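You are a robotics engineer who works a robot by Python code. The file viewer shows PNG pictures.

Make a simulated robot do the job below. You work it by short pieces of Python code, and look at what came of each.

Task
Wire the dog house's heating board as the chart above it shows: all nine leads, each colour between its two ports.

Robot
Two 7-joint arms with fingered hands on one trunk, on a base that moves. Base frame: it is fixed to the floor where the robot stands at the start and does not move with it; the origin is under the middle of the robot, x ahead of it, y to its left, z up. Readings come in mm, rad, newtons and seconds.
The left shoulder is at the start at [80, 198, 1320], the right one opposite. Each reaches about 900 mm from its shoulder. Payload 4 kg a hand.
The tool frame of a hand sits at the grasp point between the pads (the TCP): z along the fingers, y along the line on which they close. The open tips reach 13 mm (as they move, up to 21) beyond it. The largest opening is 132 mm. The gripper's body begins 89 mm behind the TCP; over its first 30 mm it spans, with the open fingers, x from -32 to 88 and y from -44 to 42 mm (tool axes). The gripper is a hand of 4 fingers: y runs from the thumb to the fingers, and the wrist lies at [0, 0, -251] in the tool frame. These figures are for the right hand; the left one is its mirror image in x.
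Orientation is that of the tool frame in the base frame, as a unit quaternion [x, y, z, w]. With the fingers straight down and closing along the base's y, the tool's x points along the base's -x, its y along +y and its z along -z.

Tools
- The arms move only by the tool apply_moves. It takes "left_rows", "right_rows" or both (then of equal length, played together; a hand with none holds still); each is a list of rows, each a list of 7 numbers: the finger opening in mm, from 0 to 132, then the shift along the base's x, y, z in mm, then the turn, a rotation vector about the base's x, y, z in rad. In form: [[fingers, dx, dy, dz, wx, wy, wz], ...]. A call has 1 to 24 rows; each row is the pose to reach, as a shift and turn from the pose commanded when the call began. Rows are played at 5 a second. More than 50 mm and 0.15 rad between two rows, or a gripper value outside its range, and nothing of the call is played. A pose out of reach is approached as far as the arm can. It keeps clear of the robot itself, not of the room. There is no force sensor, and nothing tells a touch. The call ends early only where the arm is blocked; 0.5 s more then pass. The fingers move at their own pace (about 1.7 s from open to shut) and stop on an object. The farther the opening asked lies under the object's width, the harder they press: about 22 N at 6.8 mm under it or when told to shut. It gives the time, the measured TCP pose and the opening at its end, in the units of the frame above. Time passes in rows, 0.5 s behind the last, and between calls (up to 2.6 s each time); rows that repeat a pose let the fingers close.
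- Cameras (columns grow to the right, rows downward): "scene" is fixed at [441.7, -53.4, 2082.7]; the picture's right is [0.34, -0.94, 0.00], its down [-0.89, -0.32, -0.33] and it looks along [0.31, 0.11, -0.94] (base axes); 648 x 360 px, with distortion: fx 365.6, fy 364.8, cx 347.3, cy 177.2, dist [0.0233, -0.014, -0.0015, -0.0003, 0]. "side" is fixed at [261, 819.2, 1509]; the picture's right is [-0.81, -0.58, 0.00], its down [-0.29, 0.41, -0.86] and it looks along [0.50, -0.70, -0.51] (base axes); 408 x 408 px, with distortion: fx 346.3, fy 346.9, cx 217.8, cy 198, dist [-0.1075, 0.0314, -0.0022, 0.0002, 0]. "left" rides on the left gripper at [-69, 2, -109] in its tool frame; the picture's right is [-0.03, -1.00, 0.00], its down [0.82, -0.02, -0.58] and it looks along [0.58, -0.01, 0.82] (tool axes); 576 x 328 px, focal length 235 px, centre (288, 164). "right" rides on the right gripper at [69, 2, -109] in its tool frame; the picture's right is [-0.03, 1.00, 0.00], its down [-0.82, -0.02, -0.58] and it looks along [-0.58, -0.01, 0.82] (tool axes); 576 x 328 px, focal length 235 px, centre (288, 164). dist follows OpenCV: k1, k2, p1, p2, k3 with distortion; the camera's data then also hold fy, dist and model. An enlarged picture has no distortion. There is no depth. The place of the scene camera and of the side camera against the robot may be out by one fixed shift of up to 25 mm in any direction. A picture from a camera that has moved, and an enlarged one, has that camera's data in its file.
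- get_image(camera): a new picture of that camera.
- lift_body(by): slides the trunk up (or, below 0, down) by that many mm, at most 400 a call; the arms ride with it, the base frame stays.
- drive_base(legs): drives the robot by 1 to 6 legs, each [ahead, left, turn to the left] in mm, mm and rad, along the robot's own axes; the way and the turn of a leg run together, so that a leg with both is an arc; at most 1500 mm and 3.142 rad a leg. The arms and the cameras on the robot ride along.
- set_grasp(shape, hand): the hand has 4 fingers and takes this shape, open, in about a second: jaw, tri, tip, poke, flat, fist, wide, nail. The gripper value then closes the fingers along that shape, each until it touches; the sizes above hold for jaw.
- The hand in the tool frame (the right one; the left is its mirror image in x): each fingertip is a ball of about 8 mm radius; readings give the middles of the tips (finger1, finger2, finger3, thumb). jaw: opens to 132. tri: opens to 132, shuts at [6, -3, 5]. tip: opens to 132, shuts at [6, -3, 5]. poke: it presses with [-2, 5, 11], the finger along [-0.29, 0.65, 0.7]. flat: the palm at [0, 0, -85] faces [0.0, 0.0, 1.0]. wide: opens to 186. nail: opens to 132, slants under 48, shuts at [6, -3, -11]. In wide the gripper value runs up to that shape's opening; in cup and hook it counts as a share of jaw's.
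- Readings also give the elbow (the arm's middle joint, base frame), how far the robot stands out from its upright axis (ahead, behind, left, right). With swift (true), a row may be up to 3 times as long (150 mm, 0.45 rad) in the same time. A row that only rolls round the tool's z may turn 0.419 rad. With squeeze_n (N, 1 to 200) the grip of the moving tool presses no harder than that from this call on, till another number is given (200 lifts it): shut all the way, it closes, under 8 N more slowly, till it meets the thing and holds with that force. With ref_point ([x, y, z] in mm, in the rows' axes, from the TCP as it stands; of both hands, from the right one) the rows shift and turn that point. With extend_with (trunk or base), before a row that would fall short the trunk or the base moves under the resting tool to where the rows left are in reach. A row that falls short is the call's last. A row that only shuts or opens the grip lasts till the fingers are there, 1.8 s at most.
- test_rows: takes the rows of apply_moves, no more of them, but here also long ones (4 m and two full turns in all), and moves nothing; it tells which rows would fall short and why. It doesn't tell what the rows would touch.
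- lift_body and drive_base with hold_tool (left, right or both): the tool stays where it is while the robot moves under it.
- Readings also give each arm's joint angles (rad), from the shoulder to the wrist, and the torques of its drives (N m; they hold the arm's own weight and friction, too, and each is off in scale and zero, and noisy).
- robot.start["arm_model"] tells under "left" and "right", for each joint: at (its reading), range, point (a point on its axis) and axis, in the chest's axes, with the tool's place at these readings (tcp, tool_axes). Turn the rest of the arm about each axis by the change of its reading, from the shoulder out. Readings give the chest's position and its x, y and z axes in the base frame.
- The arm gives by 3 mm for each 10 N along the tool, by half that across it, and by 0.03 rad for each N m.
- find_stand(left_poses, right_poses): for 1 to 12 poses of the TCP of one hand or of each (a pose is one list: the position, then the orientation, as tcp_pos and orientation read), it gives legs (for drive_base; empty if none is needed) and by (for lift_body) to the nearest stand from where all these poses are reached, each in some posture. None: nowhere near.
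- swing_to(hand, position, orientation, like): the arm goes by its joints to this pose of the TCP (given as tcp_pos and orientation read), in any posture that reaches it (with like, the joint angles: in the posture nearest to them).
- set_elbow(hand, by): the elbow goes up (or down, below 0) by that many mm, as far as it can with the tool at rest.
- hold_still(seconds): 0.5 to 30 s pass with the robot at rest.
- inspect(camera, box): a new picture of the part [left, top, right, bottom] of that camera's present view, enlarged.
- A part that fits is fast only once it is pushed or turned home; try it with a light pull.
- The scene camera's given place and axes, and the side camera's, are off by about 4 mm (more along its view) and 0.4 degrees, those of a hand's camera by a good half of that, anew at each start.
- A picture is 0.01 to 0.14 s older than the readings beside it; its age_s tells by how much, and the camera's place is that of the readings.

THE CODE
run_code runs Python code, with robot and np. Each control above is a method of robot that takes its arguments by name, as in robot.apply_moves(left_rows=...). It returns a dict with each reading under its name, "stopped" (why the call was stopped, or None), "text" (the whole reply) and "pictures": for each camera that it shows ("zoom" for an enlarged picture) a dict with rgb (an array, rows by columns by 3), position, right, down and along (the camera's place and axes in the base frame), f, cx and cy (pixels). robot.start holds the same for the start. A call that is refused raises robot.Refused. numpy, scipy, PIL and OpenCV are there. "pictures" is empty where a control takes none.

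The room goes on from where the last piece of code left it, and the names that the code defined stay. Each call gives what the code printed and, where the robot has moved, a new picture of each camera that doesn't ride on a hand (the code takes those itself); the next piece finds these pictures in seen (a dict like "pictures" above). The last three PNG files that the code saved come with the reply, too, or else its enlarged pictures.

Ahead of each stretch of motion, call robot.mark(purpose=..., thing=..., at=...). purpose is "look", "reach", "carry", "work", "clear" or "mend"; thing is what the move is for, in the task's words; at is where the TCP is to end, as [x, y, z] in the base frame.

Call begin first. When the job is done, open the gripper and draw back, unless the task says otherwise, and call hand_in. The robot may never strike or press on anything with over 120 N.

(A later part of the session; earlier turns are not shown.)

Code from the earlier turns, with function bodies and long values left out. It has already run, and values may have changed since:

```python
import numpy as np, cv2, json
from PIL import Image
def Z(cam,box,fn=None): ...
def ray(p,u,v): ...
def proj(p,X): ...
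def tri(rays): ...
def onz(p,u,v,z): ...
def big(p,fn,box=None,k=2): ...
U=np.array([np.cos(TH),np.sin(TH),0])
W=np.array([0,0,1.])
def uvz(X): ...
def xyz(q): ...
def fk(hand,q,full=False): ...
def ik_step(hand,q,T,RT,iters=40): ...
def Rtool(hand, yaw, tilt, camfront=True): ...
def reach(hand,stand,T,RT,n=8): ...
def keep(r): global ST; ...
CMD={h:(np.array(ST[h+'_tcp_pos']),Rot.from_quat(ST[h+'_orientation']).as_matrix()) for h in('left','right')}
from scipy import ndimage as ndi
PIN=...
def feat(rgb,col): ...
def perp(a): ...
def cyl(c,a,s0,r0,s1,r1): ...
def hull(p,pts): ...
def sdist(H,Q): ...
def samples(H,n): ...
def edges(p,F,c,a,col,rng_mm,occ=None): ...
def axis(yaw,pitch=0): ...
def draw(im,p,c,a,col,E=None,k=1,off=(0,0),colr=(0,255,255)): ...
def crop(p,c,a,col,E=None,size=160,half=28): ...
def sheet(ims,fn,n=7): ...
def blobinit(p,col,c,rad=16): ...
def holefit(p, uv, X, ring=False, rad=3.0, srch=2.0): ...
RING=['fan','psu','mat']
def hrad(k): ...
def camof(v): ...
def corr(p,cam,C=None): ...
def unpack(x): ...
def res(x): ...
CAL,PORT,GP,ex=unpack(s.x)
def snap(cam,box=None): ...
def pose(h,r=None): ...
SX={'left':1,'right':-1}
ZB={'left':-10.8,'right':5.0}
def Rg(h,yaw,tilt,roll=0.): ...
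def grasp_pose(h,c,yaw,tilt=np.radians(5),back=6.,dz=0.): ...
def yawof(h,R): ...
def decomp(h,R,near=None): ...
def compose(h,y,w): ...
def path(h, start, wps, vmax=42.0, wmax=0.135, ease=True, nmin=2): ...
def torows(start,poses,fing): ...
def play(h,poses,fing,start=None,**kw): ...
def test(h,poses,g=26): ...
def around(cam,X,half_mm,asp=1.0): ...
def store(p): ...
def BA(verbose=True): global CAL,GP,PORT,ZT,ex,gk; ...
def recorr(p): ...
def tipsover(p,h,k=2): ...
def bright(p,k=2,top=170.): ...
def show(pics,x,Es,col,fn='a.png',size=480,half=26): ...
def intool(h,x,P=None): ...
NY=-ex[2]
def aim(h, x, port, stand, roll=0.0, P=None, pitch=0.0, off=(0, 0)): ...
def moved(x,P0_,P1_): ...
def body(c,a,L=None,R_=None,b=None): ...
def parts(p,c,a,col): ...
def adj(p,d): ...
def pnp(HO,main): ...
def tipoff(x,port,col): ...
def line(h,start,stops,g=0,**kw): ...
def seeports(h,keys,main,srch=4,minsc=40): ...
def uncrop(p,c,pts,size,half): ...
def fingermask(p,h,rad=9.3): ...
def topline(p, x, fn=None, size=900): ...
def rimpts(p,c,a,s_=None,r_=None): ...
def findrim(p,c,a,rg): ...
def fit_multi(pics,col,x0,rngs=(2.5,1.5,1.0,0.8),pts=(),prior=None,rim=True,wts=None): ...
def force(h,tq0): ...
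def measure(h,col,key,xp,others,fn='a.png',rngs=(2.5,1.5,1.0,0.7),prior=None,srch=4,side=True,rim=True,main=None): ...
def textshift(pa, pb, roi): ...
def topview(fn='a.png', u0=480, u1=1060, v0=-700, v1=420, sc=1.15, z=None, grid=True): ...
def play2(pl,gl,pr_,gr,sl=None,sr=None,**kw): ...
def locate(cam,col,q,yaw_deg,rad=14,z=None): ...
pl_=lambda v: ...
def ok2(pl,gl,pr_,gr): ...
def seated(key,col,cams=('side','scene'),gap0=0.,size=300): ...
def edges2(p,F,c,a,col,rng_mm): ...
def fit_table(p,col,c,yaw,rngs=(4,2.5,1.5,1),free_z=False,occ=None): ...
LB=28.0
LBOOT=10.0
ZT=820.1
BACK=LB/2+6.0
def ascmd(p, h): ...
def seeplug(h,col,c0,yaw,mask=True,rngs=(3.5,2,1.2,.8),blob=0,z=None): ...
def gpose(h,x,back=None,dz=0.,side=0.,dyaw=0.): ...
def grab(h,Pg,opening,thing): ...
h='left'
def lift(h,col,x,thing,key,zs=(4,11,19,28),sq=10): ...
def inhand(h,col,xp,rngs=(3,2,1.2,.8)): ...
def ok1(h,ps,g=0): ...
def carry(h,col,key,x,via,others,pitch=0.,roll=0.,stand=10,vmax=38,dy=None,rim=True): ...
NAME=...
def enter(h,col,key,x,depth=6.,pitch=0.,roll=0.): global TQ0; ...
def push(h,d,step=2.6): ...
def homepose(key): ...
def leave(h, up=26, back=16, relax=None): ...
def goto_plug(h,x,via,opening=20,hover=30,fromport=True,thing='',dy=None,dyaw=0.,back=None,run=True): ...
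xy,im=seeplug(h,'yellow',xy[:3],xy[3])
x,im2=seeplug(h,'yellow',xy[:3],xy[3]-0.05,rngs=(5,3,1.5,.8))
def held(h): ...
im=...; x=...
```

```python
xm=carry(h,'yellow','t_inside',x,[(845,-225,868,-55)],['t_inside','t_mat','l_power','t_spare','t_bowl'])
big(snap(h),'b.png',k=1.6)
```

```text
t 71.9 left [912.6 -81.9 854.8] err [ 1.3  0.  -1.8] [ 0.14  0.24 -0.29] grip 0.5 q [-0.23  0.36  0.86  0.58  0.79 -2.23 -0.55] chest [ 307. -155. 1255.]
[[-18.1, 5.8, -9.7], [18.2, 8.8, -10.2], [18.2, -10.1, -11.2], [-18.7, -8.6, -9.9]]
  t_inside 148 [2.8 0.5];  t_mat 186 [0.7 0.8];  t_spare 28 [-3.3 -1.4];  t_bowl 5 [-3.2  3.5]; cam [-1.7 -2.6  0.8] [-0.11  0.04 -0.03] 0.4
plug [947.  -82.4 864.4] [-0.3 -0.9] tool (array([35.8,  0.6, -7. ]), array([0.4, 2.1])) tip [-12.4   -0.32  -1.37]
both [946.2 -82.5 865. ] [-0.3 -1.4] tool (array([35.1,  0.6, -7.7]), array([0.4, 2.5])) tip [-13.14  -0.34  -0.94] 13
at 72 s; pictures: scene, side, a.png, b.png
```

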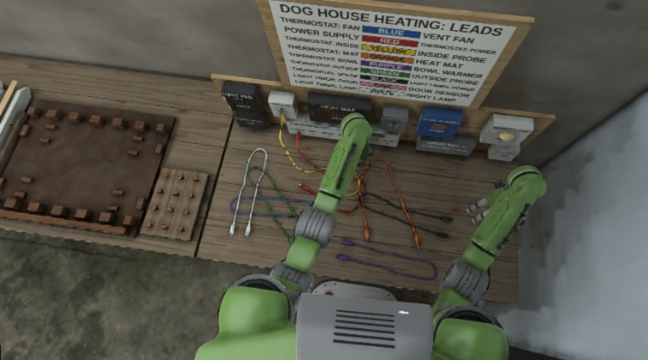

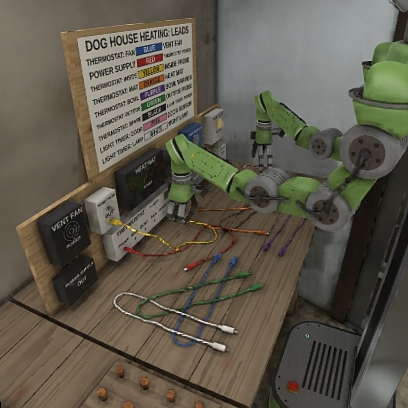

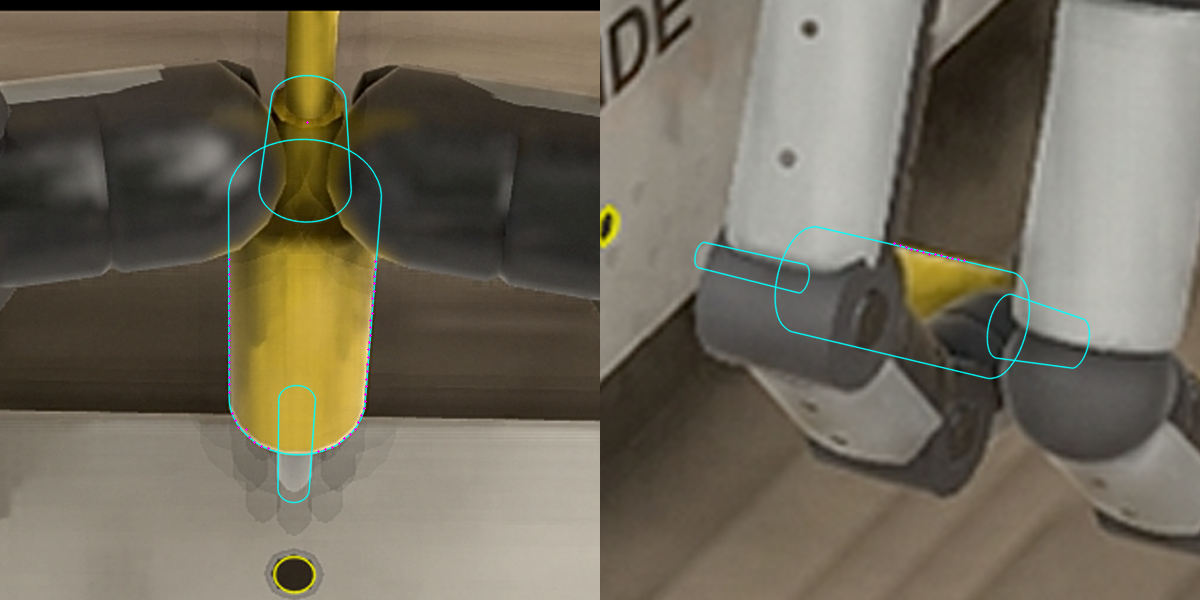

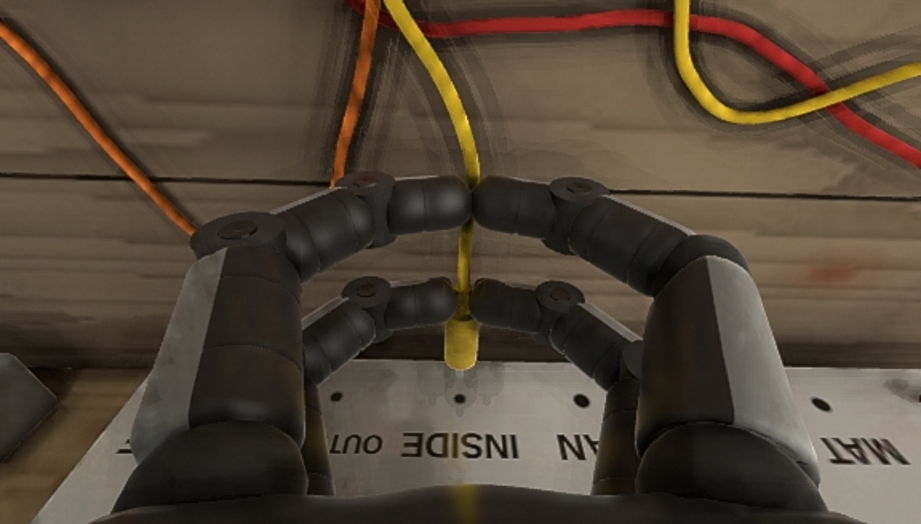

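```python
DONE={'t_power':'red','inprobe':'yellow'}
def seeports(h,keys,main,srch=4,minsc=55):
    full=snap(h);mk=fingermask(full,h,8.5);got=[]
    for k in PORT:
        if k in DONE or (k==main and keys is not None and main not in keys):continue
        if (PORT[k]-full['position'])@full['along']<40 or np.linalg.norm(PORT[k]-full['position'])>330:continue
        m=proj(full,PORT[k])[0]
        if not(8<m[0]<568 and 8<m[1]<300) or mk[int(m[1]),int(m[0])]:continue
        q=around(h,PORT[k],12);uv,sc=holefit(q,proj(q,PORT[k])[0],PORT[k],k in RING,hrad(k),srch+(1 if abs(PORT[k][2]-full['position'][2])>160 else 0))
        o,d=ray(q,*uv);off=uvz(o+d*((PORT[k]-o)@U)/(d@U)-PORT[k])
        if sc>(minsc if k[0]!='l' and k not in('outprobe','bowl') else 35):got.append((k,q,uv));print(' ',k,round(sc),off[1:].round(1),end=';')
    d,rs=pnp(got,main)
    while len(got)>1 and np.abs(rs).max()>2.5:
        e=np.abs(rs).reshape(-1,2).max(1);e[[g[0]==main for g in got]]=0;print(' drop',got[int(np.argmax(e))][0],end='');got.pop(int(np.argmax(e)));d,rs=pnp(got,main)
    print(' cam',uvz(d[:3]).round(1),np.degrees(uvz(d[3:])).round(2),np.abs(rs).max().round(1) if len(rs) else None)
    return d,got
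def insert(h,col,key,x,pitch=None,roll=0.,extra=4.5):
    lp=PIN[col][0]
    if pitch is None: pitch=np.radians(np.clip(3-intool(h,x,CMD[h])[1][1],0,1.5))
    d1=6. if lp>12 else 3.
    xp=enter(h,col,key,x,d1,pitch=pitch,roll=roll);F=force(h,TQ0)
    if F[0]>3.6:
        print('resistance at entry');return measure(h,col,key,xp,[])[0]
    F=push(h,lp-d1+extra)
    return measure(h,col,key,homepose(key),[],srch=6)[0]
xm=insert(h,'yellow','t_inside',xm)
topview('b.png')
```

```text
t 73.6 left [930.5 -81.7 854.3] err [-0.2 -0.  -1.3] [-0.02  0.38 -0.16] grip 0.3 q [-0.22  0.43  0.78  0.57  0.74 -2.15 -0.6 ] chest [ 306. -156. 1256.]
[[-18.1, 5.8, -9.7], [17.7, 8.5, -11.3], [17.7, -10.0, -11.6], [-18.8, -8.7, -10.1]] force [ 2.9 -0.1 -0.1]
t 75.1 left [937.3 -80.  853.9] err [-5.9  1.7 -1.7] [ 0.1   0.37 -0.27] grip 0.1 q [-0.22  0.49  0.72  0.54  0.72 -2.12 -0.62] chest [ 304. -155. 1256.]
[[-18.1, 4.8, -10.2], [17.7, 8.5, -11.3], [18.2, -9.0, -11.9], [-18.8, -8.7, -10.1]] force [16.3  0.2 -1.3]
  t_mat 173 [-0.4  0.7]; cam [-0.2 -0.  -0.3] [-0.03  0.03  0.02] 0.1
plug [974.6 -80.9 863.3] [-0.6  3.1] tool (array([31.8, -0.7, -6. ]), array([ 0.7, -0. ])) tip [15.23  1.1  -0.54]
both [972.  -80.9 865.4] [-0.5  1.5] tool (array([29.3, -0.7, -8.2]), array([0.6, 1.6])) tip [12.67  1.09  0.78] 14
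at 75 s; pictures: scene, side, a.png, b.png
```

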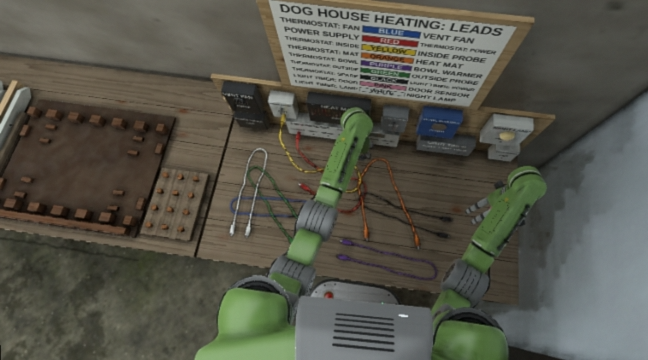

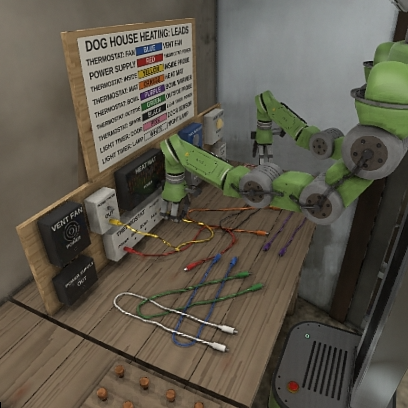

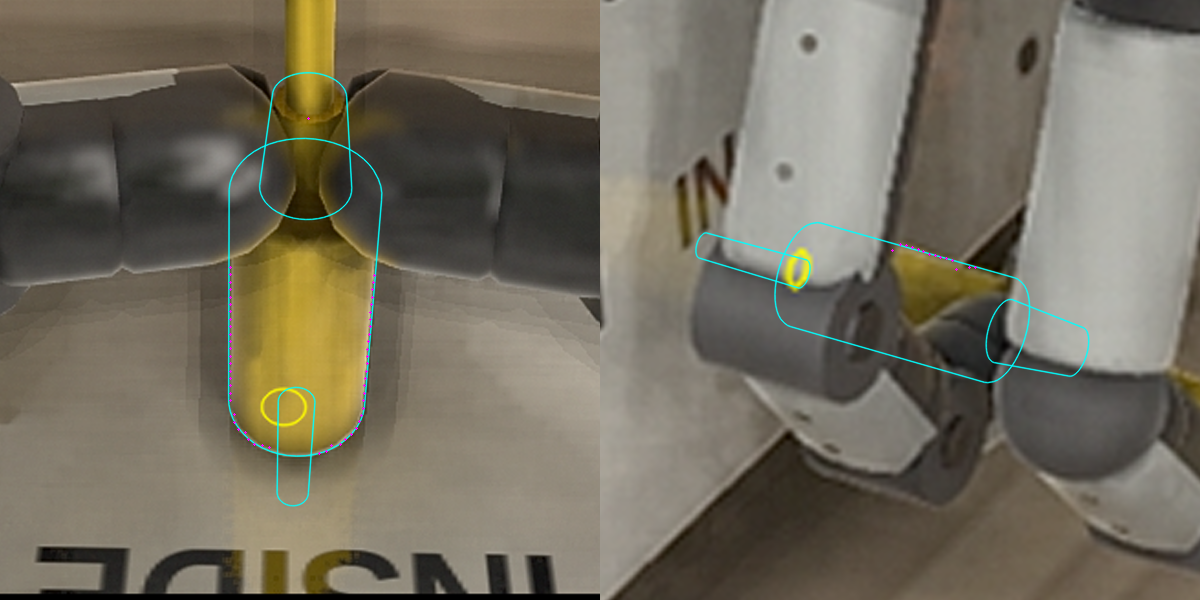

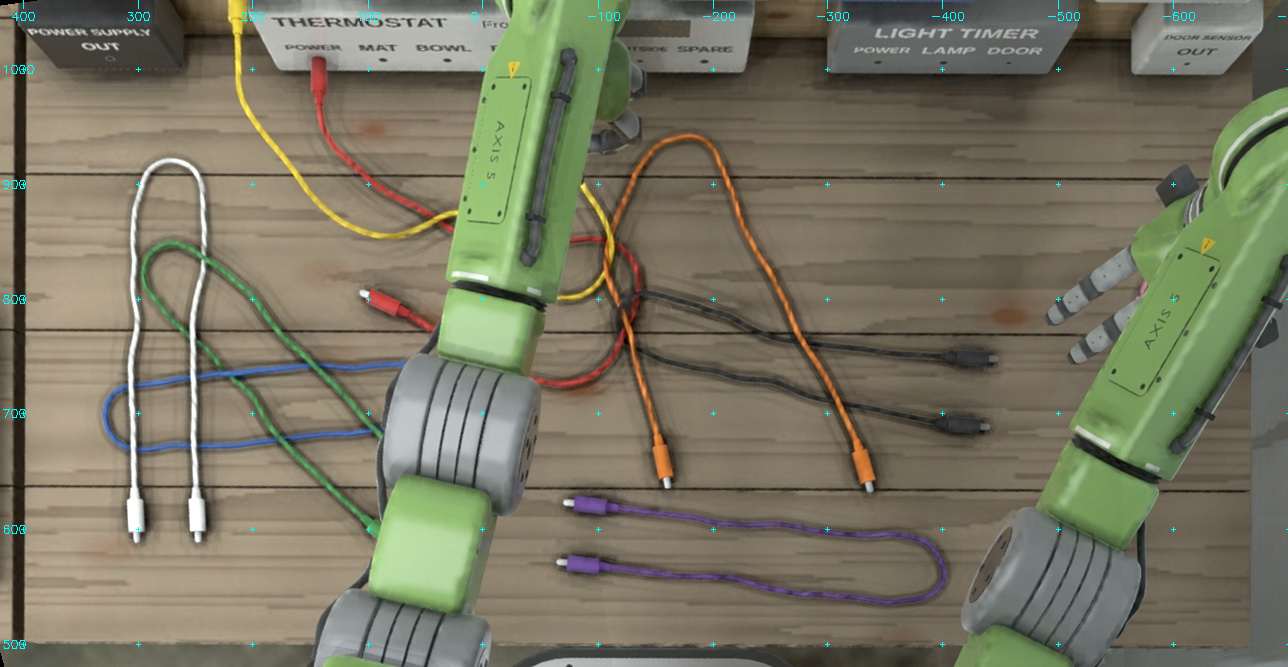

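```python
DONE['t_inside']='yellow'
xy,im=locate('scene','orange',(655,-330),-165)
ok=goto_plug(h,xy,[(860,-140,900,-40),(760,-270,880,-115)],opening=20,thing='orange lead, first plug')
if ok:
    xy,im=seeplug(h,'orange',xy[:3],xy[3]);sheet([im]+seated('t_inside','yellow',size=420),'a.png');big(snap(h),'b.png',k=1.6)
```

```text
scene orange [ 654.4 -330.1  826.4] -164.3 rms 0.08 110
t 81.2 left [ 690.9 -320.5  848.1] err [-0.1 -0.8  0.2] [ 0.35 -0.22 -0.48] grip 19.8 q [-0.87  0.14  0.76  1.07  1.06 -2.61 -2.5 ] chest [ 306. -155. 1254.]
left orange [ 653.9 -329.7  826.6] [-1.644e+02  1.000e-01] res 0.08 101 tool (array([38.4,  0.5, 21.3]), array([ 0.2, -0.1]))
t_inside yellow [('side', np.float64(-0.3), [-1.4, 0.1], 105), ('scene', np.float64(-0.3), [-0.1, -0.2], 108)]
at 81 s; pictures: scene, side, a.png, b.png
```

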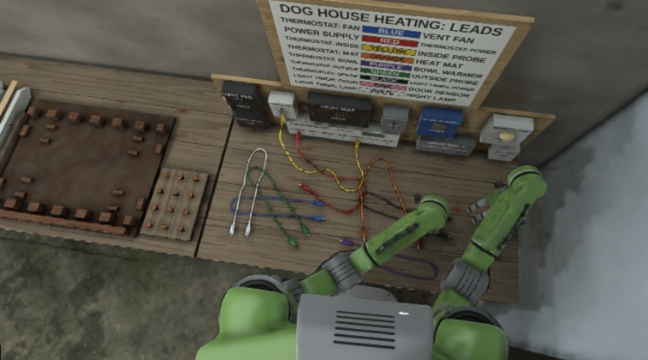

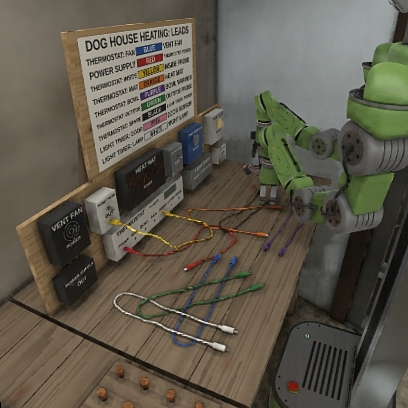

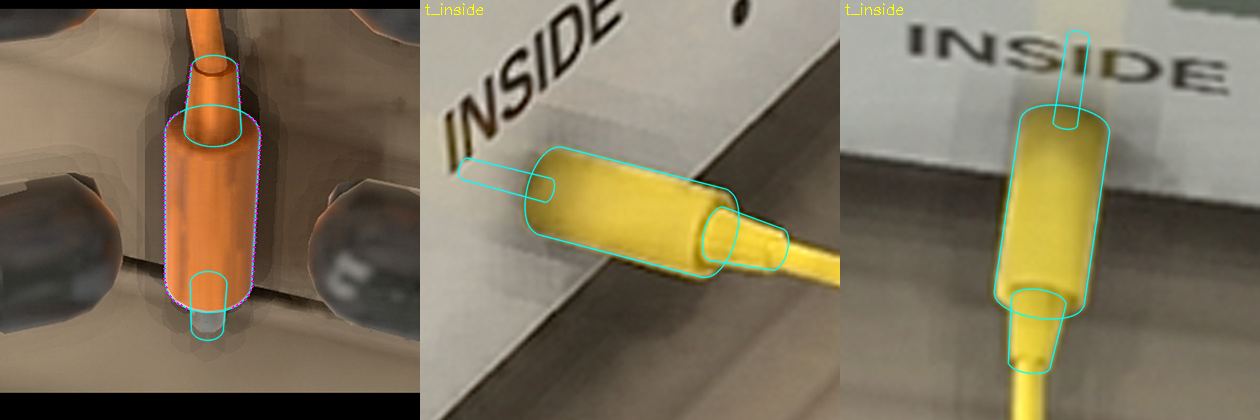

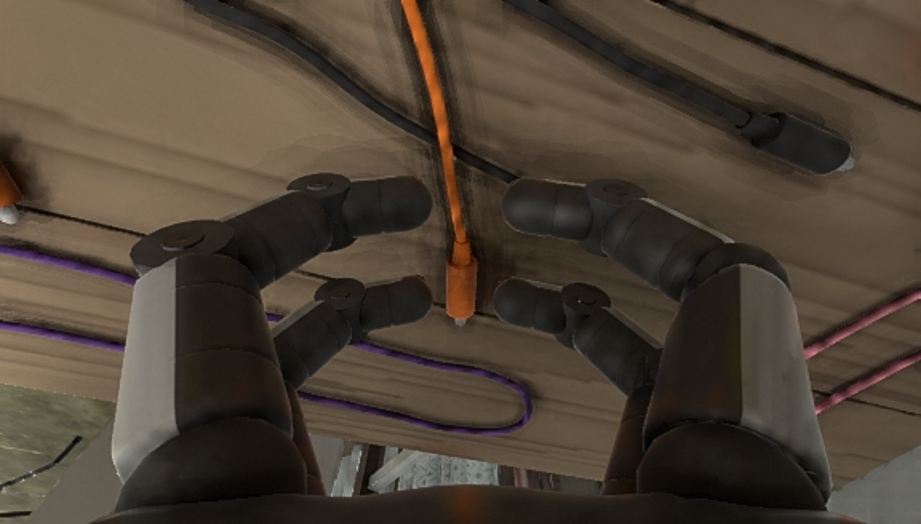

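```python
def footprint(h,x,Pg,opening,cam=None,sc=4.,z=None,ext=(45,-105,75)):
    # table round the plug, tip upward, with the fingers' footprint at the grasp
    a=axis(x[3]);sd=np.cross(W,a);cam=cam or h
    ll,ss=np.meshgrid(np.arange(ext[2],-ext[2],-1/sc),np.arange(ext[0],ext[1],-1/sc));X=x[:3]+ss[...,None]*a+ll[...,None]*sd;X[...,2]=z or ZT+2.5
    if cam==h: p=ascmd(snap(h,[130,0,446,215]),h)
    else: p=around(cam,x[:3]-a*30,85)
    m=proj(p,X.reshape(-1,3)).reshape(ss.shape+(2,)).astype(np.float32);im=cv2.remap(bright(p,1,150.),m[...,0],m[...,1],cv2.INTER_CUBIC)
    px=lambda Q:np.stack([(ext[2]-(Q-x[:3])@sd)*sc,(ext[0]-(Q-x[:3])@a)*sc],-1)
    for fx in(-18,18):
        for sy in(-1,1):
            y0=opening/2
            for (xa,ya,yb),colr in(((5,y0+2,y0+16),(255,0,255)),((8.5,y0,y0+39),(0,255,255))):
                Q=np.array([[fx-xa,sy*ya,0],[fx+xa,sy*ya,0],[fx+xa,sy*yb,0],[fx-xa,sy*yb,0]])@Pg[1].T+Pg[0];cv2.polylines(im,[np.int32(px(Q))],True,colr,1)
    for s_ in range(0,100,10):cv2.putText(im,str(s_),(2,int((ext[0]+s_)*sc)+4),0,0.4,(0,255,0),1)
    return im
Image.fromarray(footprint(h,xy,gpose(h,xy),20)).save('a.png')
```

```text
at 81 s; pictures: a.png
```

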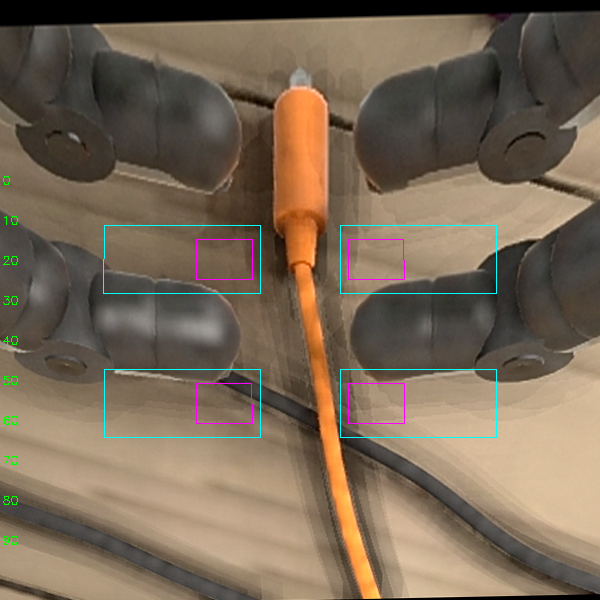

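```python
def grab(h,Pg,opening,thing,land=None):
    robot.mark(purpose='reach',thing=thing,at=Pg[0].tolist())
    L=land or Pg
    ps=path(h,CMD[h],[(L[0]+W*min(12,0.5*(CMD[h][0][2]-L[0][2])),L[1]),L],vmax=13,wmax=0.08)
    if land:ps+=path(h,L,[Pg],vmax=8,wmax=0.08,ease=False)
    play(h,ps+[Pg]*4,[opening]*len(ps)+[0]*4,start=CMD[h],squeeze_n=5)
    print(ST[h+'_fingertips'])
def pick(h,col,xy,opening,thing,key,dyaw=0.,land=None,back=None,dz=0.,side=0.):
    Pg=gpose(h,xy,dyaw=np.radians(dyaw),back=back,dz=dz,side=side)
    grab(h,Pg,opening,thing,None if land is None else gpose(h,xy,dyaw=np.radians(dyaw),back=land,dz=dz))
    c0=Pg[0]+Pg[1]@[SX[h]*(18+(back or BACK)),0,0]
    x,im2=seeplug(h,col,c0,xy[3]+np.radians(dyaw),rngs=(5,3,1.5,.8));big(snap(h),'b.png',k=1.6)
    if not held(h):print('NOT HELD');sheet([im2],'a.png');return None
    x,im=lift(h,col,x,col+' lead to '+NAME[key],key);sheet([cv2.resize(im2,(500,500)),im],'a.png');return x
x=pick(h,'orange',xy,20,'orange lead, first plug','t_mat',dyaw=5,land=2)
```

```text
t 84.8 left [ 689.4 -319.   818.6] err [-0.6 -1.   0.7] [ 0.02 -0.23 -0.24] grip 1.7 q [-0.87  0.14  0.68  1.1   0.96 -2.48 -2.52] chest [ 306. -155. 1254.]
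[[-17.6, 6.8, -9.3], [17.9, 9.6, -11.7], [17.9, -9.8, -11.7], [-19.1, -7.7, -9.9]]
left orange [ 653.5 -331.2  826.6] [-159.9    0. ] res 0.04 51 tool (array([38.8,  0.5, -8.7]), array([ 0.5, -0. ]))
t 86.1 left [ 690.  -318.   845.4] err [-0.   0.  -0.5] [ 0.02 -0.23 -0.24] grip 0.6 q [-0.87  0.12  0.79  1.06  1.05 -2.58 -2.44] chest [ 306. -155. 1254.]
[[-17.6, 6.8, -9.3], [17.4, 8.4, -11.8], [17.9, -9.8, -11.7], [-19.1, -7.7, -9.9]]
in hand (array([38.5,  0.4, -7.3]), array([0.8, 1.8])) [-160.2   -1.8] 58
at 86 s; pictures: scene, side, b.png, a.png
```

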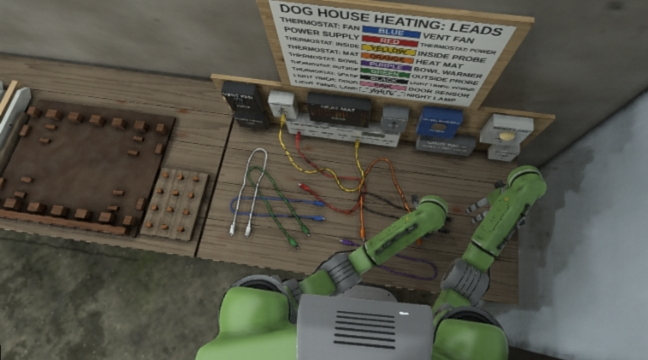

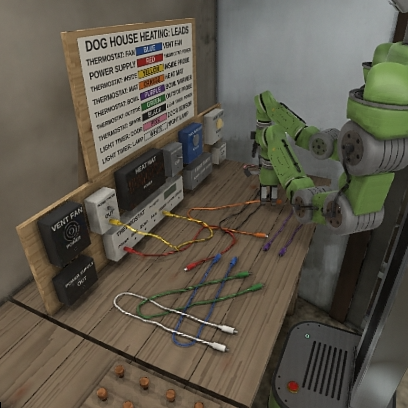

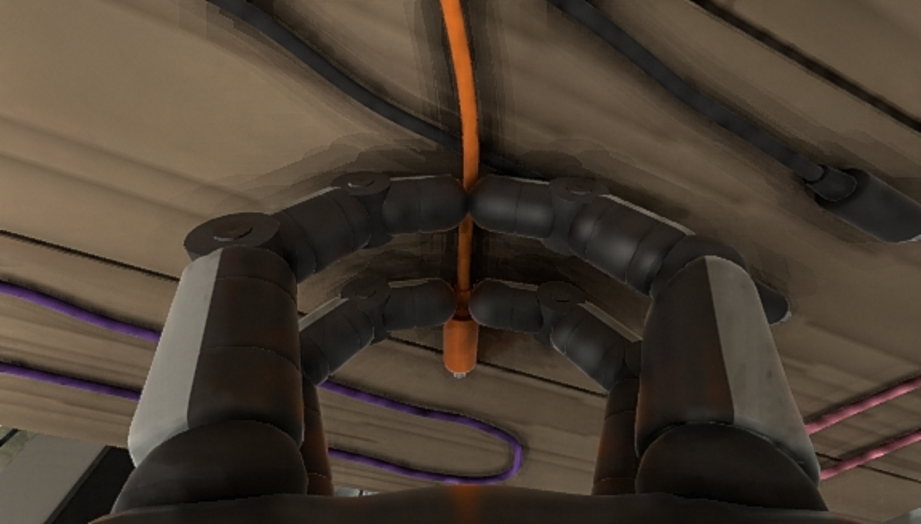

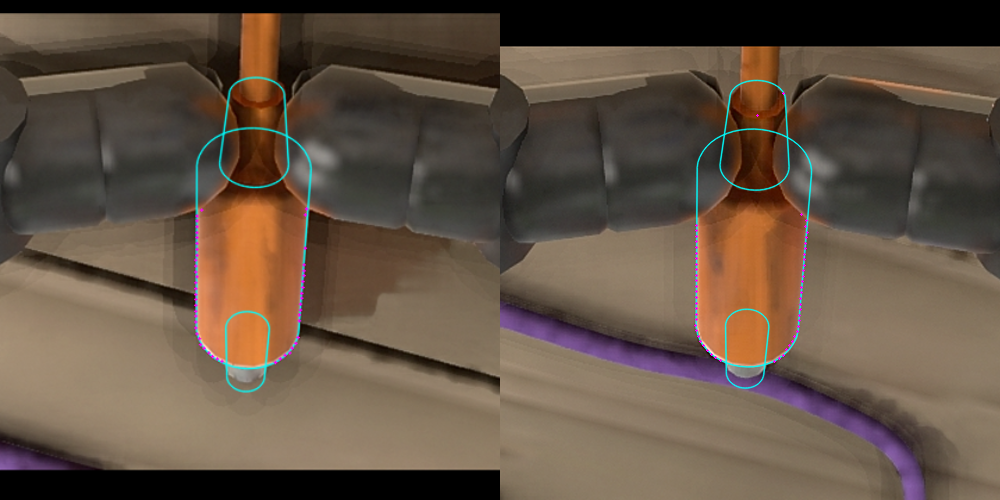

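```python
xm=carry(h,'orange','t_mat',x,[(740,-220,880,-105),(805,-20,885,-35)],['t_mat'])
big(snap(h),'b.png',k=1.6)
```

```text
t 93.0 left [914.7  79.6 855.3] err [-1.9 -0.3 -1.5] [ 0.11  0.41 -0.38] grip 0.0 q [ 0.07  0.28  1.01  0.49  0.77 -2.19 -0.87] chest [ 307. -155. 1255.]
[[-17.8, 5.9, -9.9], [17.4, 8.4, -11.8], [18.8, -8.9, -11.0], [-19.1, -7.7, -9.9]]
  t_mat 121 [0.4 0.6];  t_bowl 117 [0.4 0.4]; cam [-0.1 -0.3 -0.4] [-0.07  0.04  0.02] 0.4
plug [952.3  78.5 864.1] [-0.6 -2.4] tool (array([35.9,  1.7, -6.2]), array([1.1, 4.2])) tip [-12.61  -1.34  -2.18]
both [953.   78.6 863.5] [-0.5 -2.2] tool (array([36.6,  1.7, -5.5]), array([0.9, 4. ])) tip [-11.9   -1.27  -2.72] 16
at 93 s; pictures: scene, side, a.png, b.png
```

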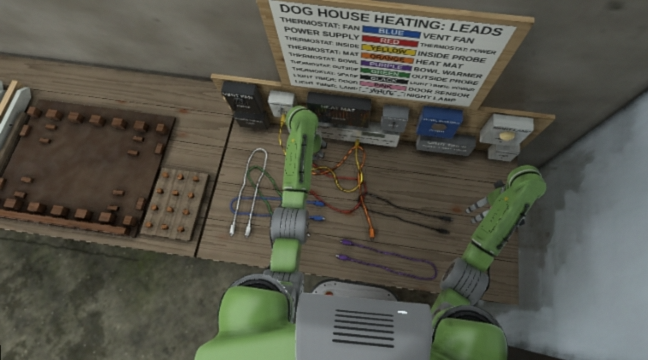

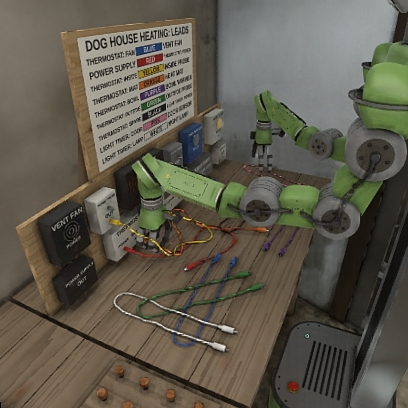

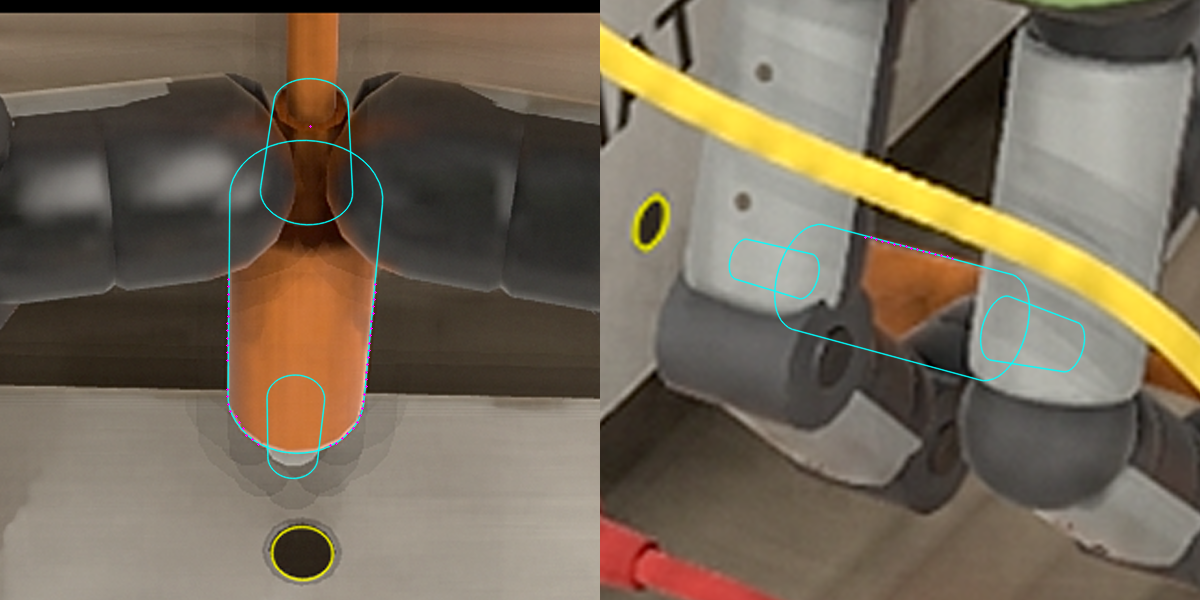

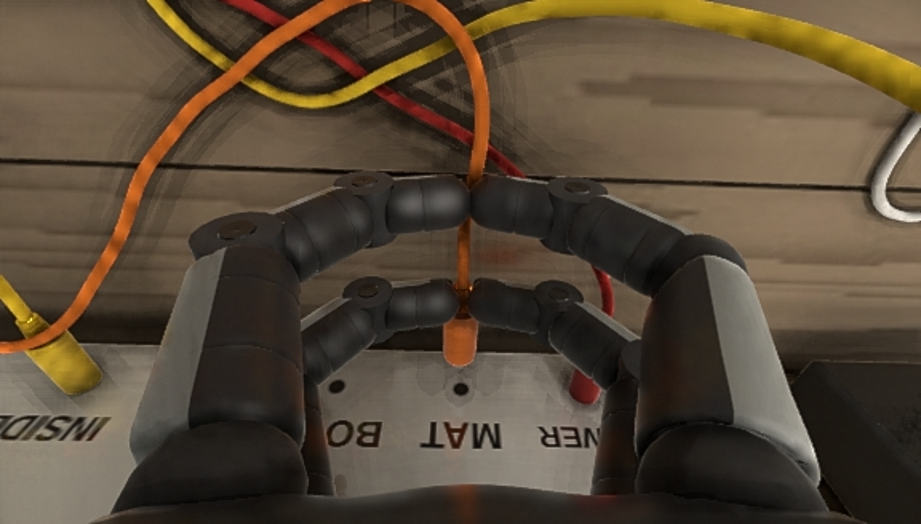

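```python
xm=insert(h,'orange','t_mat',xm)
topview('b.png')
```

```text
t 94.6 left [930.   79.6 855.5] err [-1.7 -1.4 -1.8] [-0.07  0.62 -0.31] grip 0.0 q [ 0.07  0.32  0.96  0.5   0.74 -2.13 -0.9 ] chest [ 307. -155. 1255.]
[[-17.8, 5.9, -9.9], [17.4, 8.4, -11.8], [18.8, -8.9, -11.0], [-19.1, -7.7, -9.9]] force [ 3.5  0.1 -0.7]
t 95.9 left [938.9  80.5 854.7] err [-3.7 -0.4 -2.6] [ 0.07  0.72 -0.65] grip 0.0 q [ 0.07  0.38  0.91  0.47  0.72 -2.1  -0.92] chest [ 305. -154. 1254.]
[[-17.8, 5.9, -9.9], [17.4, 8.4, -11.8], [17.6, -8.6, -11.5], [-19.1, -7.7, -9.9]] force [13.4  0.4 -0.9]
 cam [0. 0. 0.] [0. 0. 0.] None
plug [974.7  80.7 865.2] [-0.4  1.7] tool (array([32.6,  0.6, -5.7]), array([1.1, 2.3])) tip [9.78 0.88 0.63]
both [975.   80.7 865.8] [-0.4 -2.4] tool (array([32.9,  0.6, -6.3]), array([1. , 6.4])) tip [10.1   0.88 -0.46] 13
at 96 s; pictures: scene, side, a.png, b.png
```

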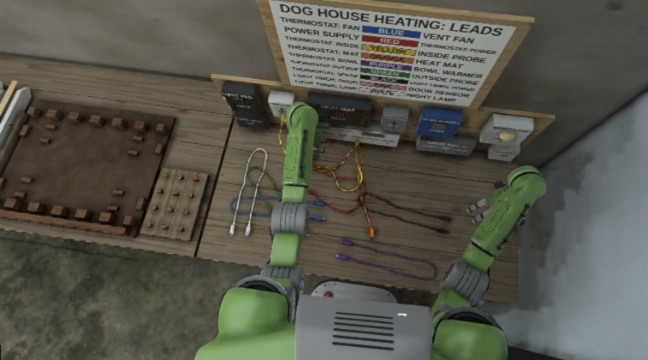

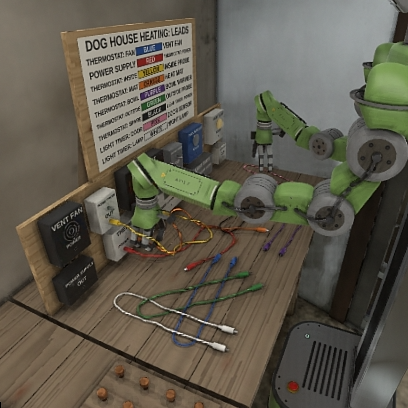

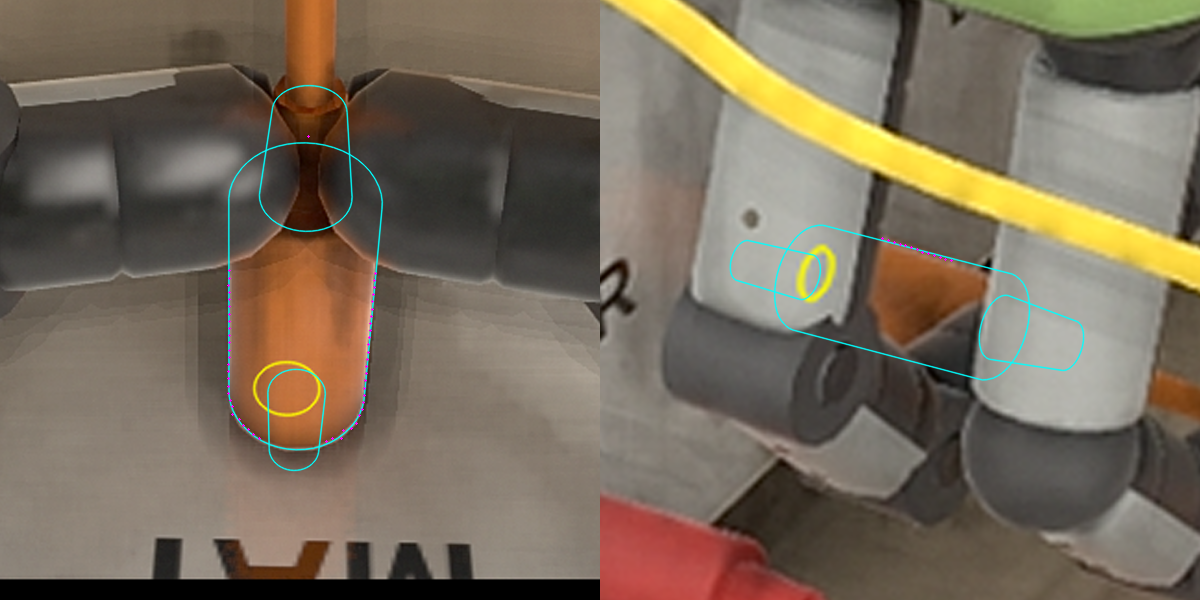

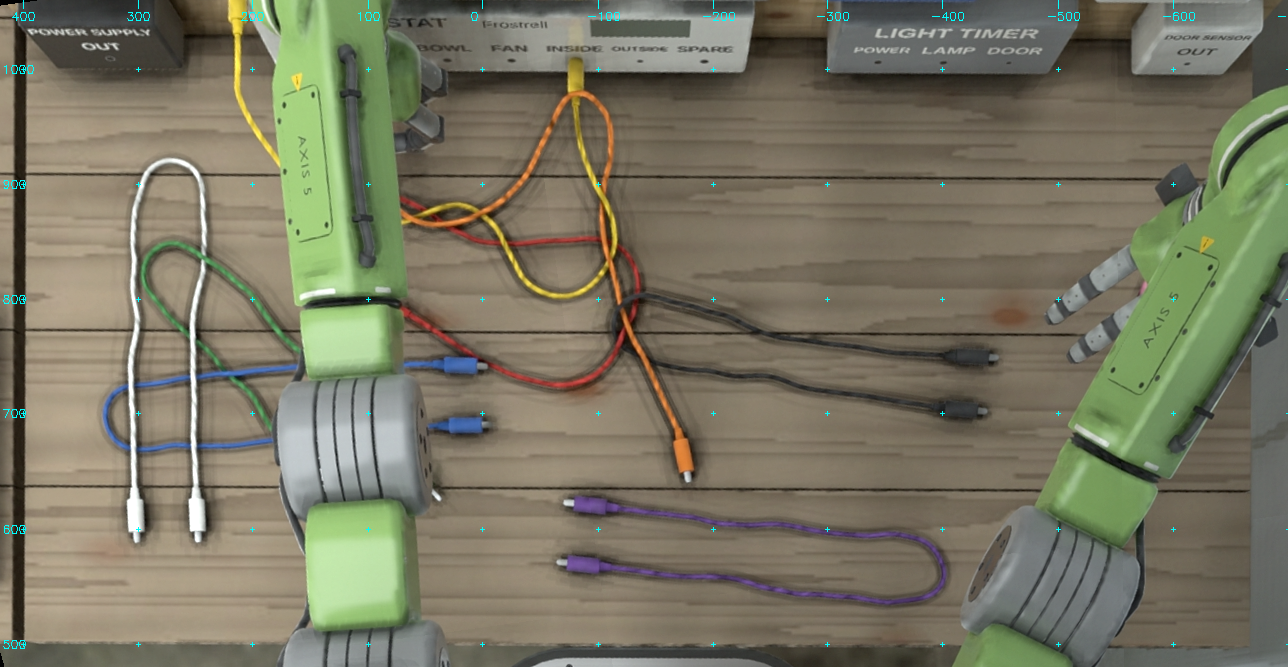

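```python
DONE['t_mat']='orange'
xr,im1=locate('side','red',(798,85),65)
xb,im2=locate('scene','black',(749,-423),-92,rad=3)
sheet([im1,im2],'c.png')
ZB['right']=-10.8
psl=goto_plug('left',xr,[(860,70,890,25)],opening=20,run=False,hover=36)
psr=goto_plug('right',xb,[(770,-460,885,-30)],opening=18,fromport=False,run=False)
if psl and psr and ok2(psl,20,psr,18):
    robot.mark(purpose='reach',thing='black lead, first plug',at=gpose('right',xb)[0].tolist())
    keep(robot.set_grasp(shape='nail',hand='right'))
    play2(psl,[18]*4+[20],psr,18)
    h='right';xy,im=seeplug(h,'black',xb[:3],xb[3]);sheet([im]+seated('t_mat','orange',size=420),'a.png');big(snap(h),'b.png',k=1.6)
```

```text
side red [795.8  84.9 826.4] 65.1 rms 0.1 104
scene black [ 748.9 -425.4  826.4] -81.2 rms 0.52 73
100.8 left [779.   49.8 854. ] [-0.8 -0.7  0.1] 19.2 [ 0.02 -0.5   1.68  0.6   0.81 -2.24  0.34]
100.8 right [ 741.9 -387.1  848.8] [-1.1  0.8  0.9] 17.4 [ 0.1  -0.37  1.05  1.38  1.83  2.88  1.57]
right black [ 750.5 -422.9  826.6] [-85.6   0.1] res 0.39 68 tool (array([35.7,  2. , 21.3]), array([-4.5, -0.1]))
t_mat orange [('side', np.float64(-0.3), [-1.3, 0.3], 103), ('scene', np.float64(-0.3), [0.2, -1.4], 107)]
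at 101 s; pictures: scene, side, c.png, a.png, b.png
```

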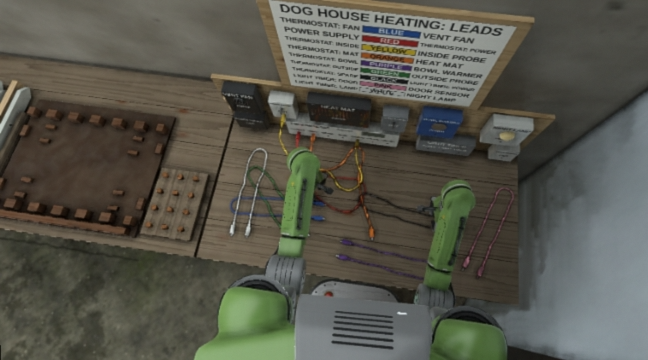

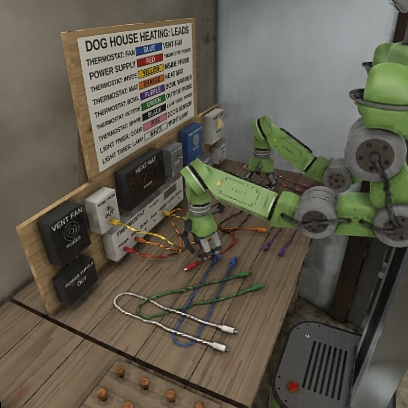

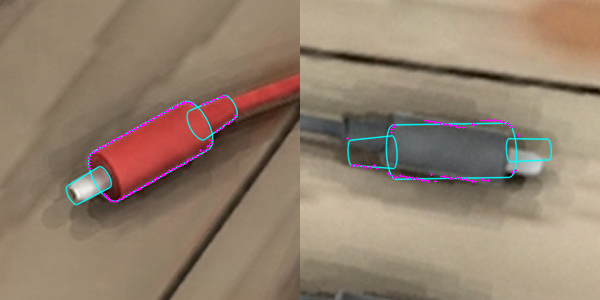

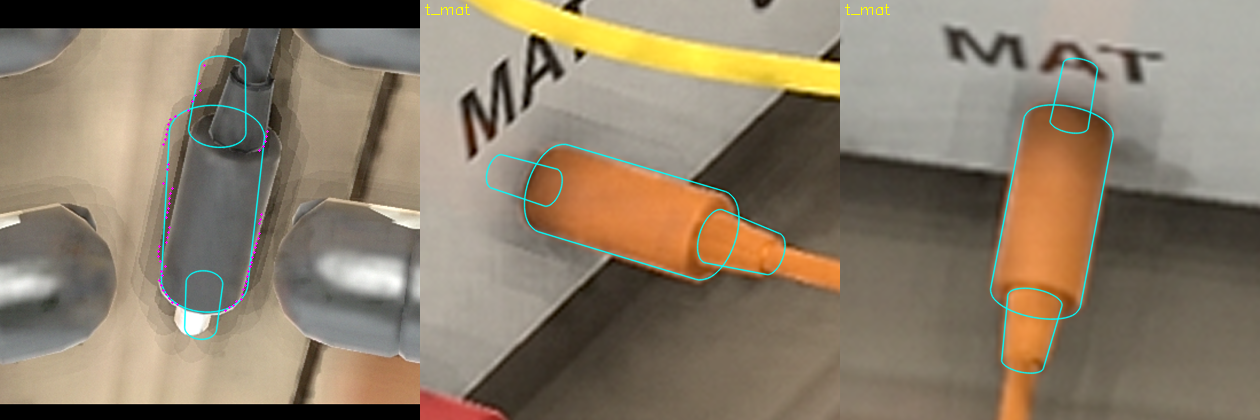

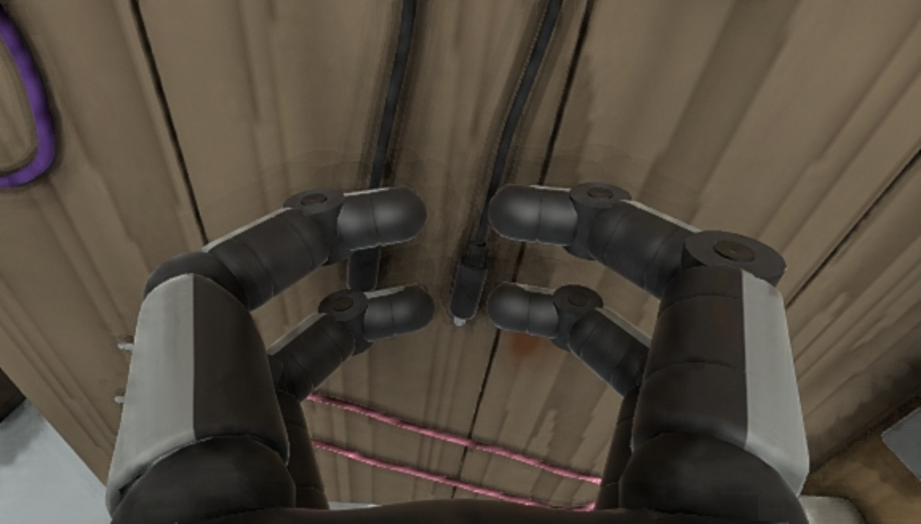

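```python
p0=around(h,xy[:3],27);a_=cv2.GaussianBlur(p0['rgb'].astype(np.float32),(0,0),1.2)
F=(a_[...,2]-a_[...,0])/(a_.sum(2)+10);print(np.percentile(F,[1,10,50,90,99]),p0['rgb'][164,288],p0['rgb'][164,230],p0['rgb'][20,230])
sheet([cv2.cvtColor(np.uint8(np.clip((F+0.15)/0.2,0,1)*255),cv2.COLOR_GRAY2RGB),bright(p0,1,100.)],'a.png')
_feat=feat
def feat(rgb,col):
    if col!='black':return _feat(rgb,col)
    a=cv2.GaussianBlur(rgb.astype(np.float32),(0,0),1.0);l=a.mean(2)
    return np.minimum((a[...,2]-a[...,0])/(a.sum(2)+10),0.01)-np.clip(l-BLK,0,40)/400
BLK=52.
def edges2(p,F,c,a,col,rng_mm):
    Hb,Hboot,Hpin=parts(p,c,a,col);Hc=hull(p,cyl(c,a,-LB/2-LBOOT-15,3.2,-LB/2-LBOOT,2.1))
    k=p['f']/((c-p['position'])@p['along']);n_=int(2*(rng_mm+0.6)/0.04)+1;ts=np.linspace(-(rng_mm+.6)*k,(rng_mm+.6)*k,n_);dt=ts[1]-ts[0];out=[];h_,w_=F.shape
    if '_sm' not in p:p['_sm']=cv2.GaussianBlur(p['rgb'].astype(np.float32),(0,0),0.5)
    I=p['_sm'];inner=np.abs(ts)<=rng_mm*k
    for idx,H,n,others in((0,Hb,110,(Hboot,Hpin)),(1,Hboot,40,(Hb,Hc))):
        P,N=samples(H,n);ok=np.ones(n,bool)
        for O in others: ok&=sdist(O,P)>0.6*k
        for pp,nn in zip(P[ok],N[ok]):
            Q=pp+ts[:,None]*nn
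            if Q[:,0].min()<1 or Q[:,1].min()<1 or Q[:,0].max()>w_-2 or Q[:,1].max()>h_-2: continue
            co=[Q[:,1],Q[:,0]]
            g=-ndi.gaussian_filter1d(ndi.map_coordinates(F,co,order=1),max(0.3*k,1.0)/dt,order=1,mode='nearest')
            gr=np.sqrt(sum(ndi.gaussian_filter1d(ndi.map_coordinates(I[...,i],co,order=1),0.7/dt,order=1,mode='nearest')**2 for i in range(3)))
            sc=np.clip(g,0,None)**0.5*gr*inner if col!='black' else np.clip(g,0,None)*gr**0.3*inner
            j=np.argmax(sc)
            if sc[j]<=0 or not(inner[j-1] and inner[j+1]):continue
            w2=int(0.8/dt)+1;lo,hi=max(0,j-w2),min(n_,j+w2+1);j=lo+np.argmax(gr[lo:hi]);q=Q[j]
            if 'mask' in p and p['mask'][int(round(q[1])),int(round(q[0]))]:continue
            out.append((*q,idx,g[j]))
    out=np.array(out).reshape(-1,4)
    if len(out): out=out[out[:,3]>0.25*np.percentile(out[:,3],80)]
    return out[:,:3],k
xy,im=seeplug(h,'black',xy[:3],np.radians(-92));sheet([im,cv2.resize(footprint(h,xy,gpose(h,xy),18),(420,420))],'b.png')
```

```text
[-0.22270176 -0.12151691 -0.08274218  0.00603348  0.01511906] [35 36 36] [52 44 36] [78 69 55]
right black [ 751.7 -423.7  826.5] [-92.5  -0.1] res 0.08 101 tool (array([36.7,  3.1, 21.4]), array([-11.3,   0.1]))
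at 101 s; pictures: a.png, b.png
```

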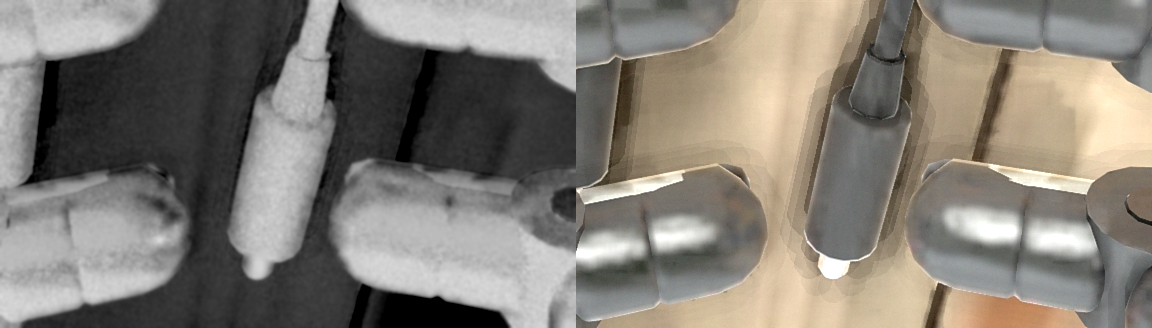

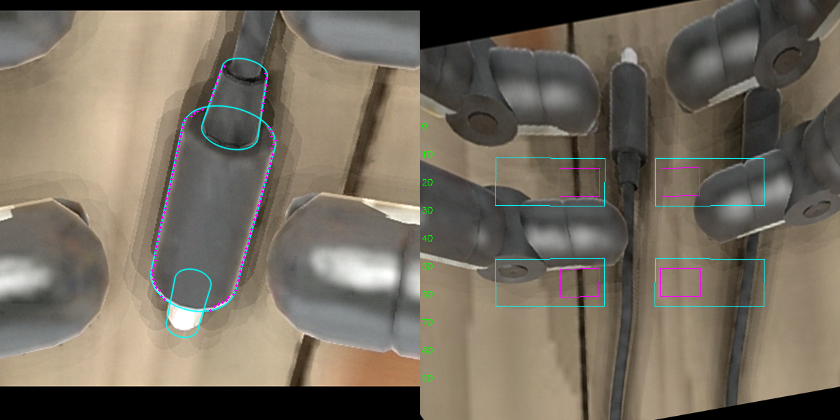

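```python
x=pick(h,'black',xy,15,'black lead, first plug','t_spare',side=0.8)
```

```text
t 103.7 right [ 755.  -385.6  820.1] err [0.8 0.2 2.2] [-0.05  0.25  0.16] grip 0.2 q [ 0.09 -0.2   0.75  1.5   1.89  2.81  1.84] chest [ 306. -154. 1254.]
[[18.2, 5.9, -9.8], [-18.0, 9.2, -10.7], [-18.1, -9.2, -11.0], [17.9, -8.1, -10.6]]
right black [ 752.7 -423.   826.5] [-91.7  -0. ] res 0.1 56 tool (array([37.3,  0.2, -8.6]), array([0.8, 0. ]))
t 105.0 right [ 752.9 -385.6  846.9] err [-1.2  0.2  1. ] [-0.05  0.25  0.16] grip 0.2 q [ 0.09 -0.3   1.    1.37  1.83  2.88  1.77] chest [ 306. -154. 1254.]
[[18.2, 5.9, -9.8], [-18.0, 9.2, -10.7], [-18.1, -9.2, -11.0], [17.9, -8.1, -10.6]]
in hand (array([44.1,  0.1, -2.4]), array([ 0.6, -2.2])) [-91.9   2.2] 58
at 105 s; pictures: scene, side, b.png, a.png
```

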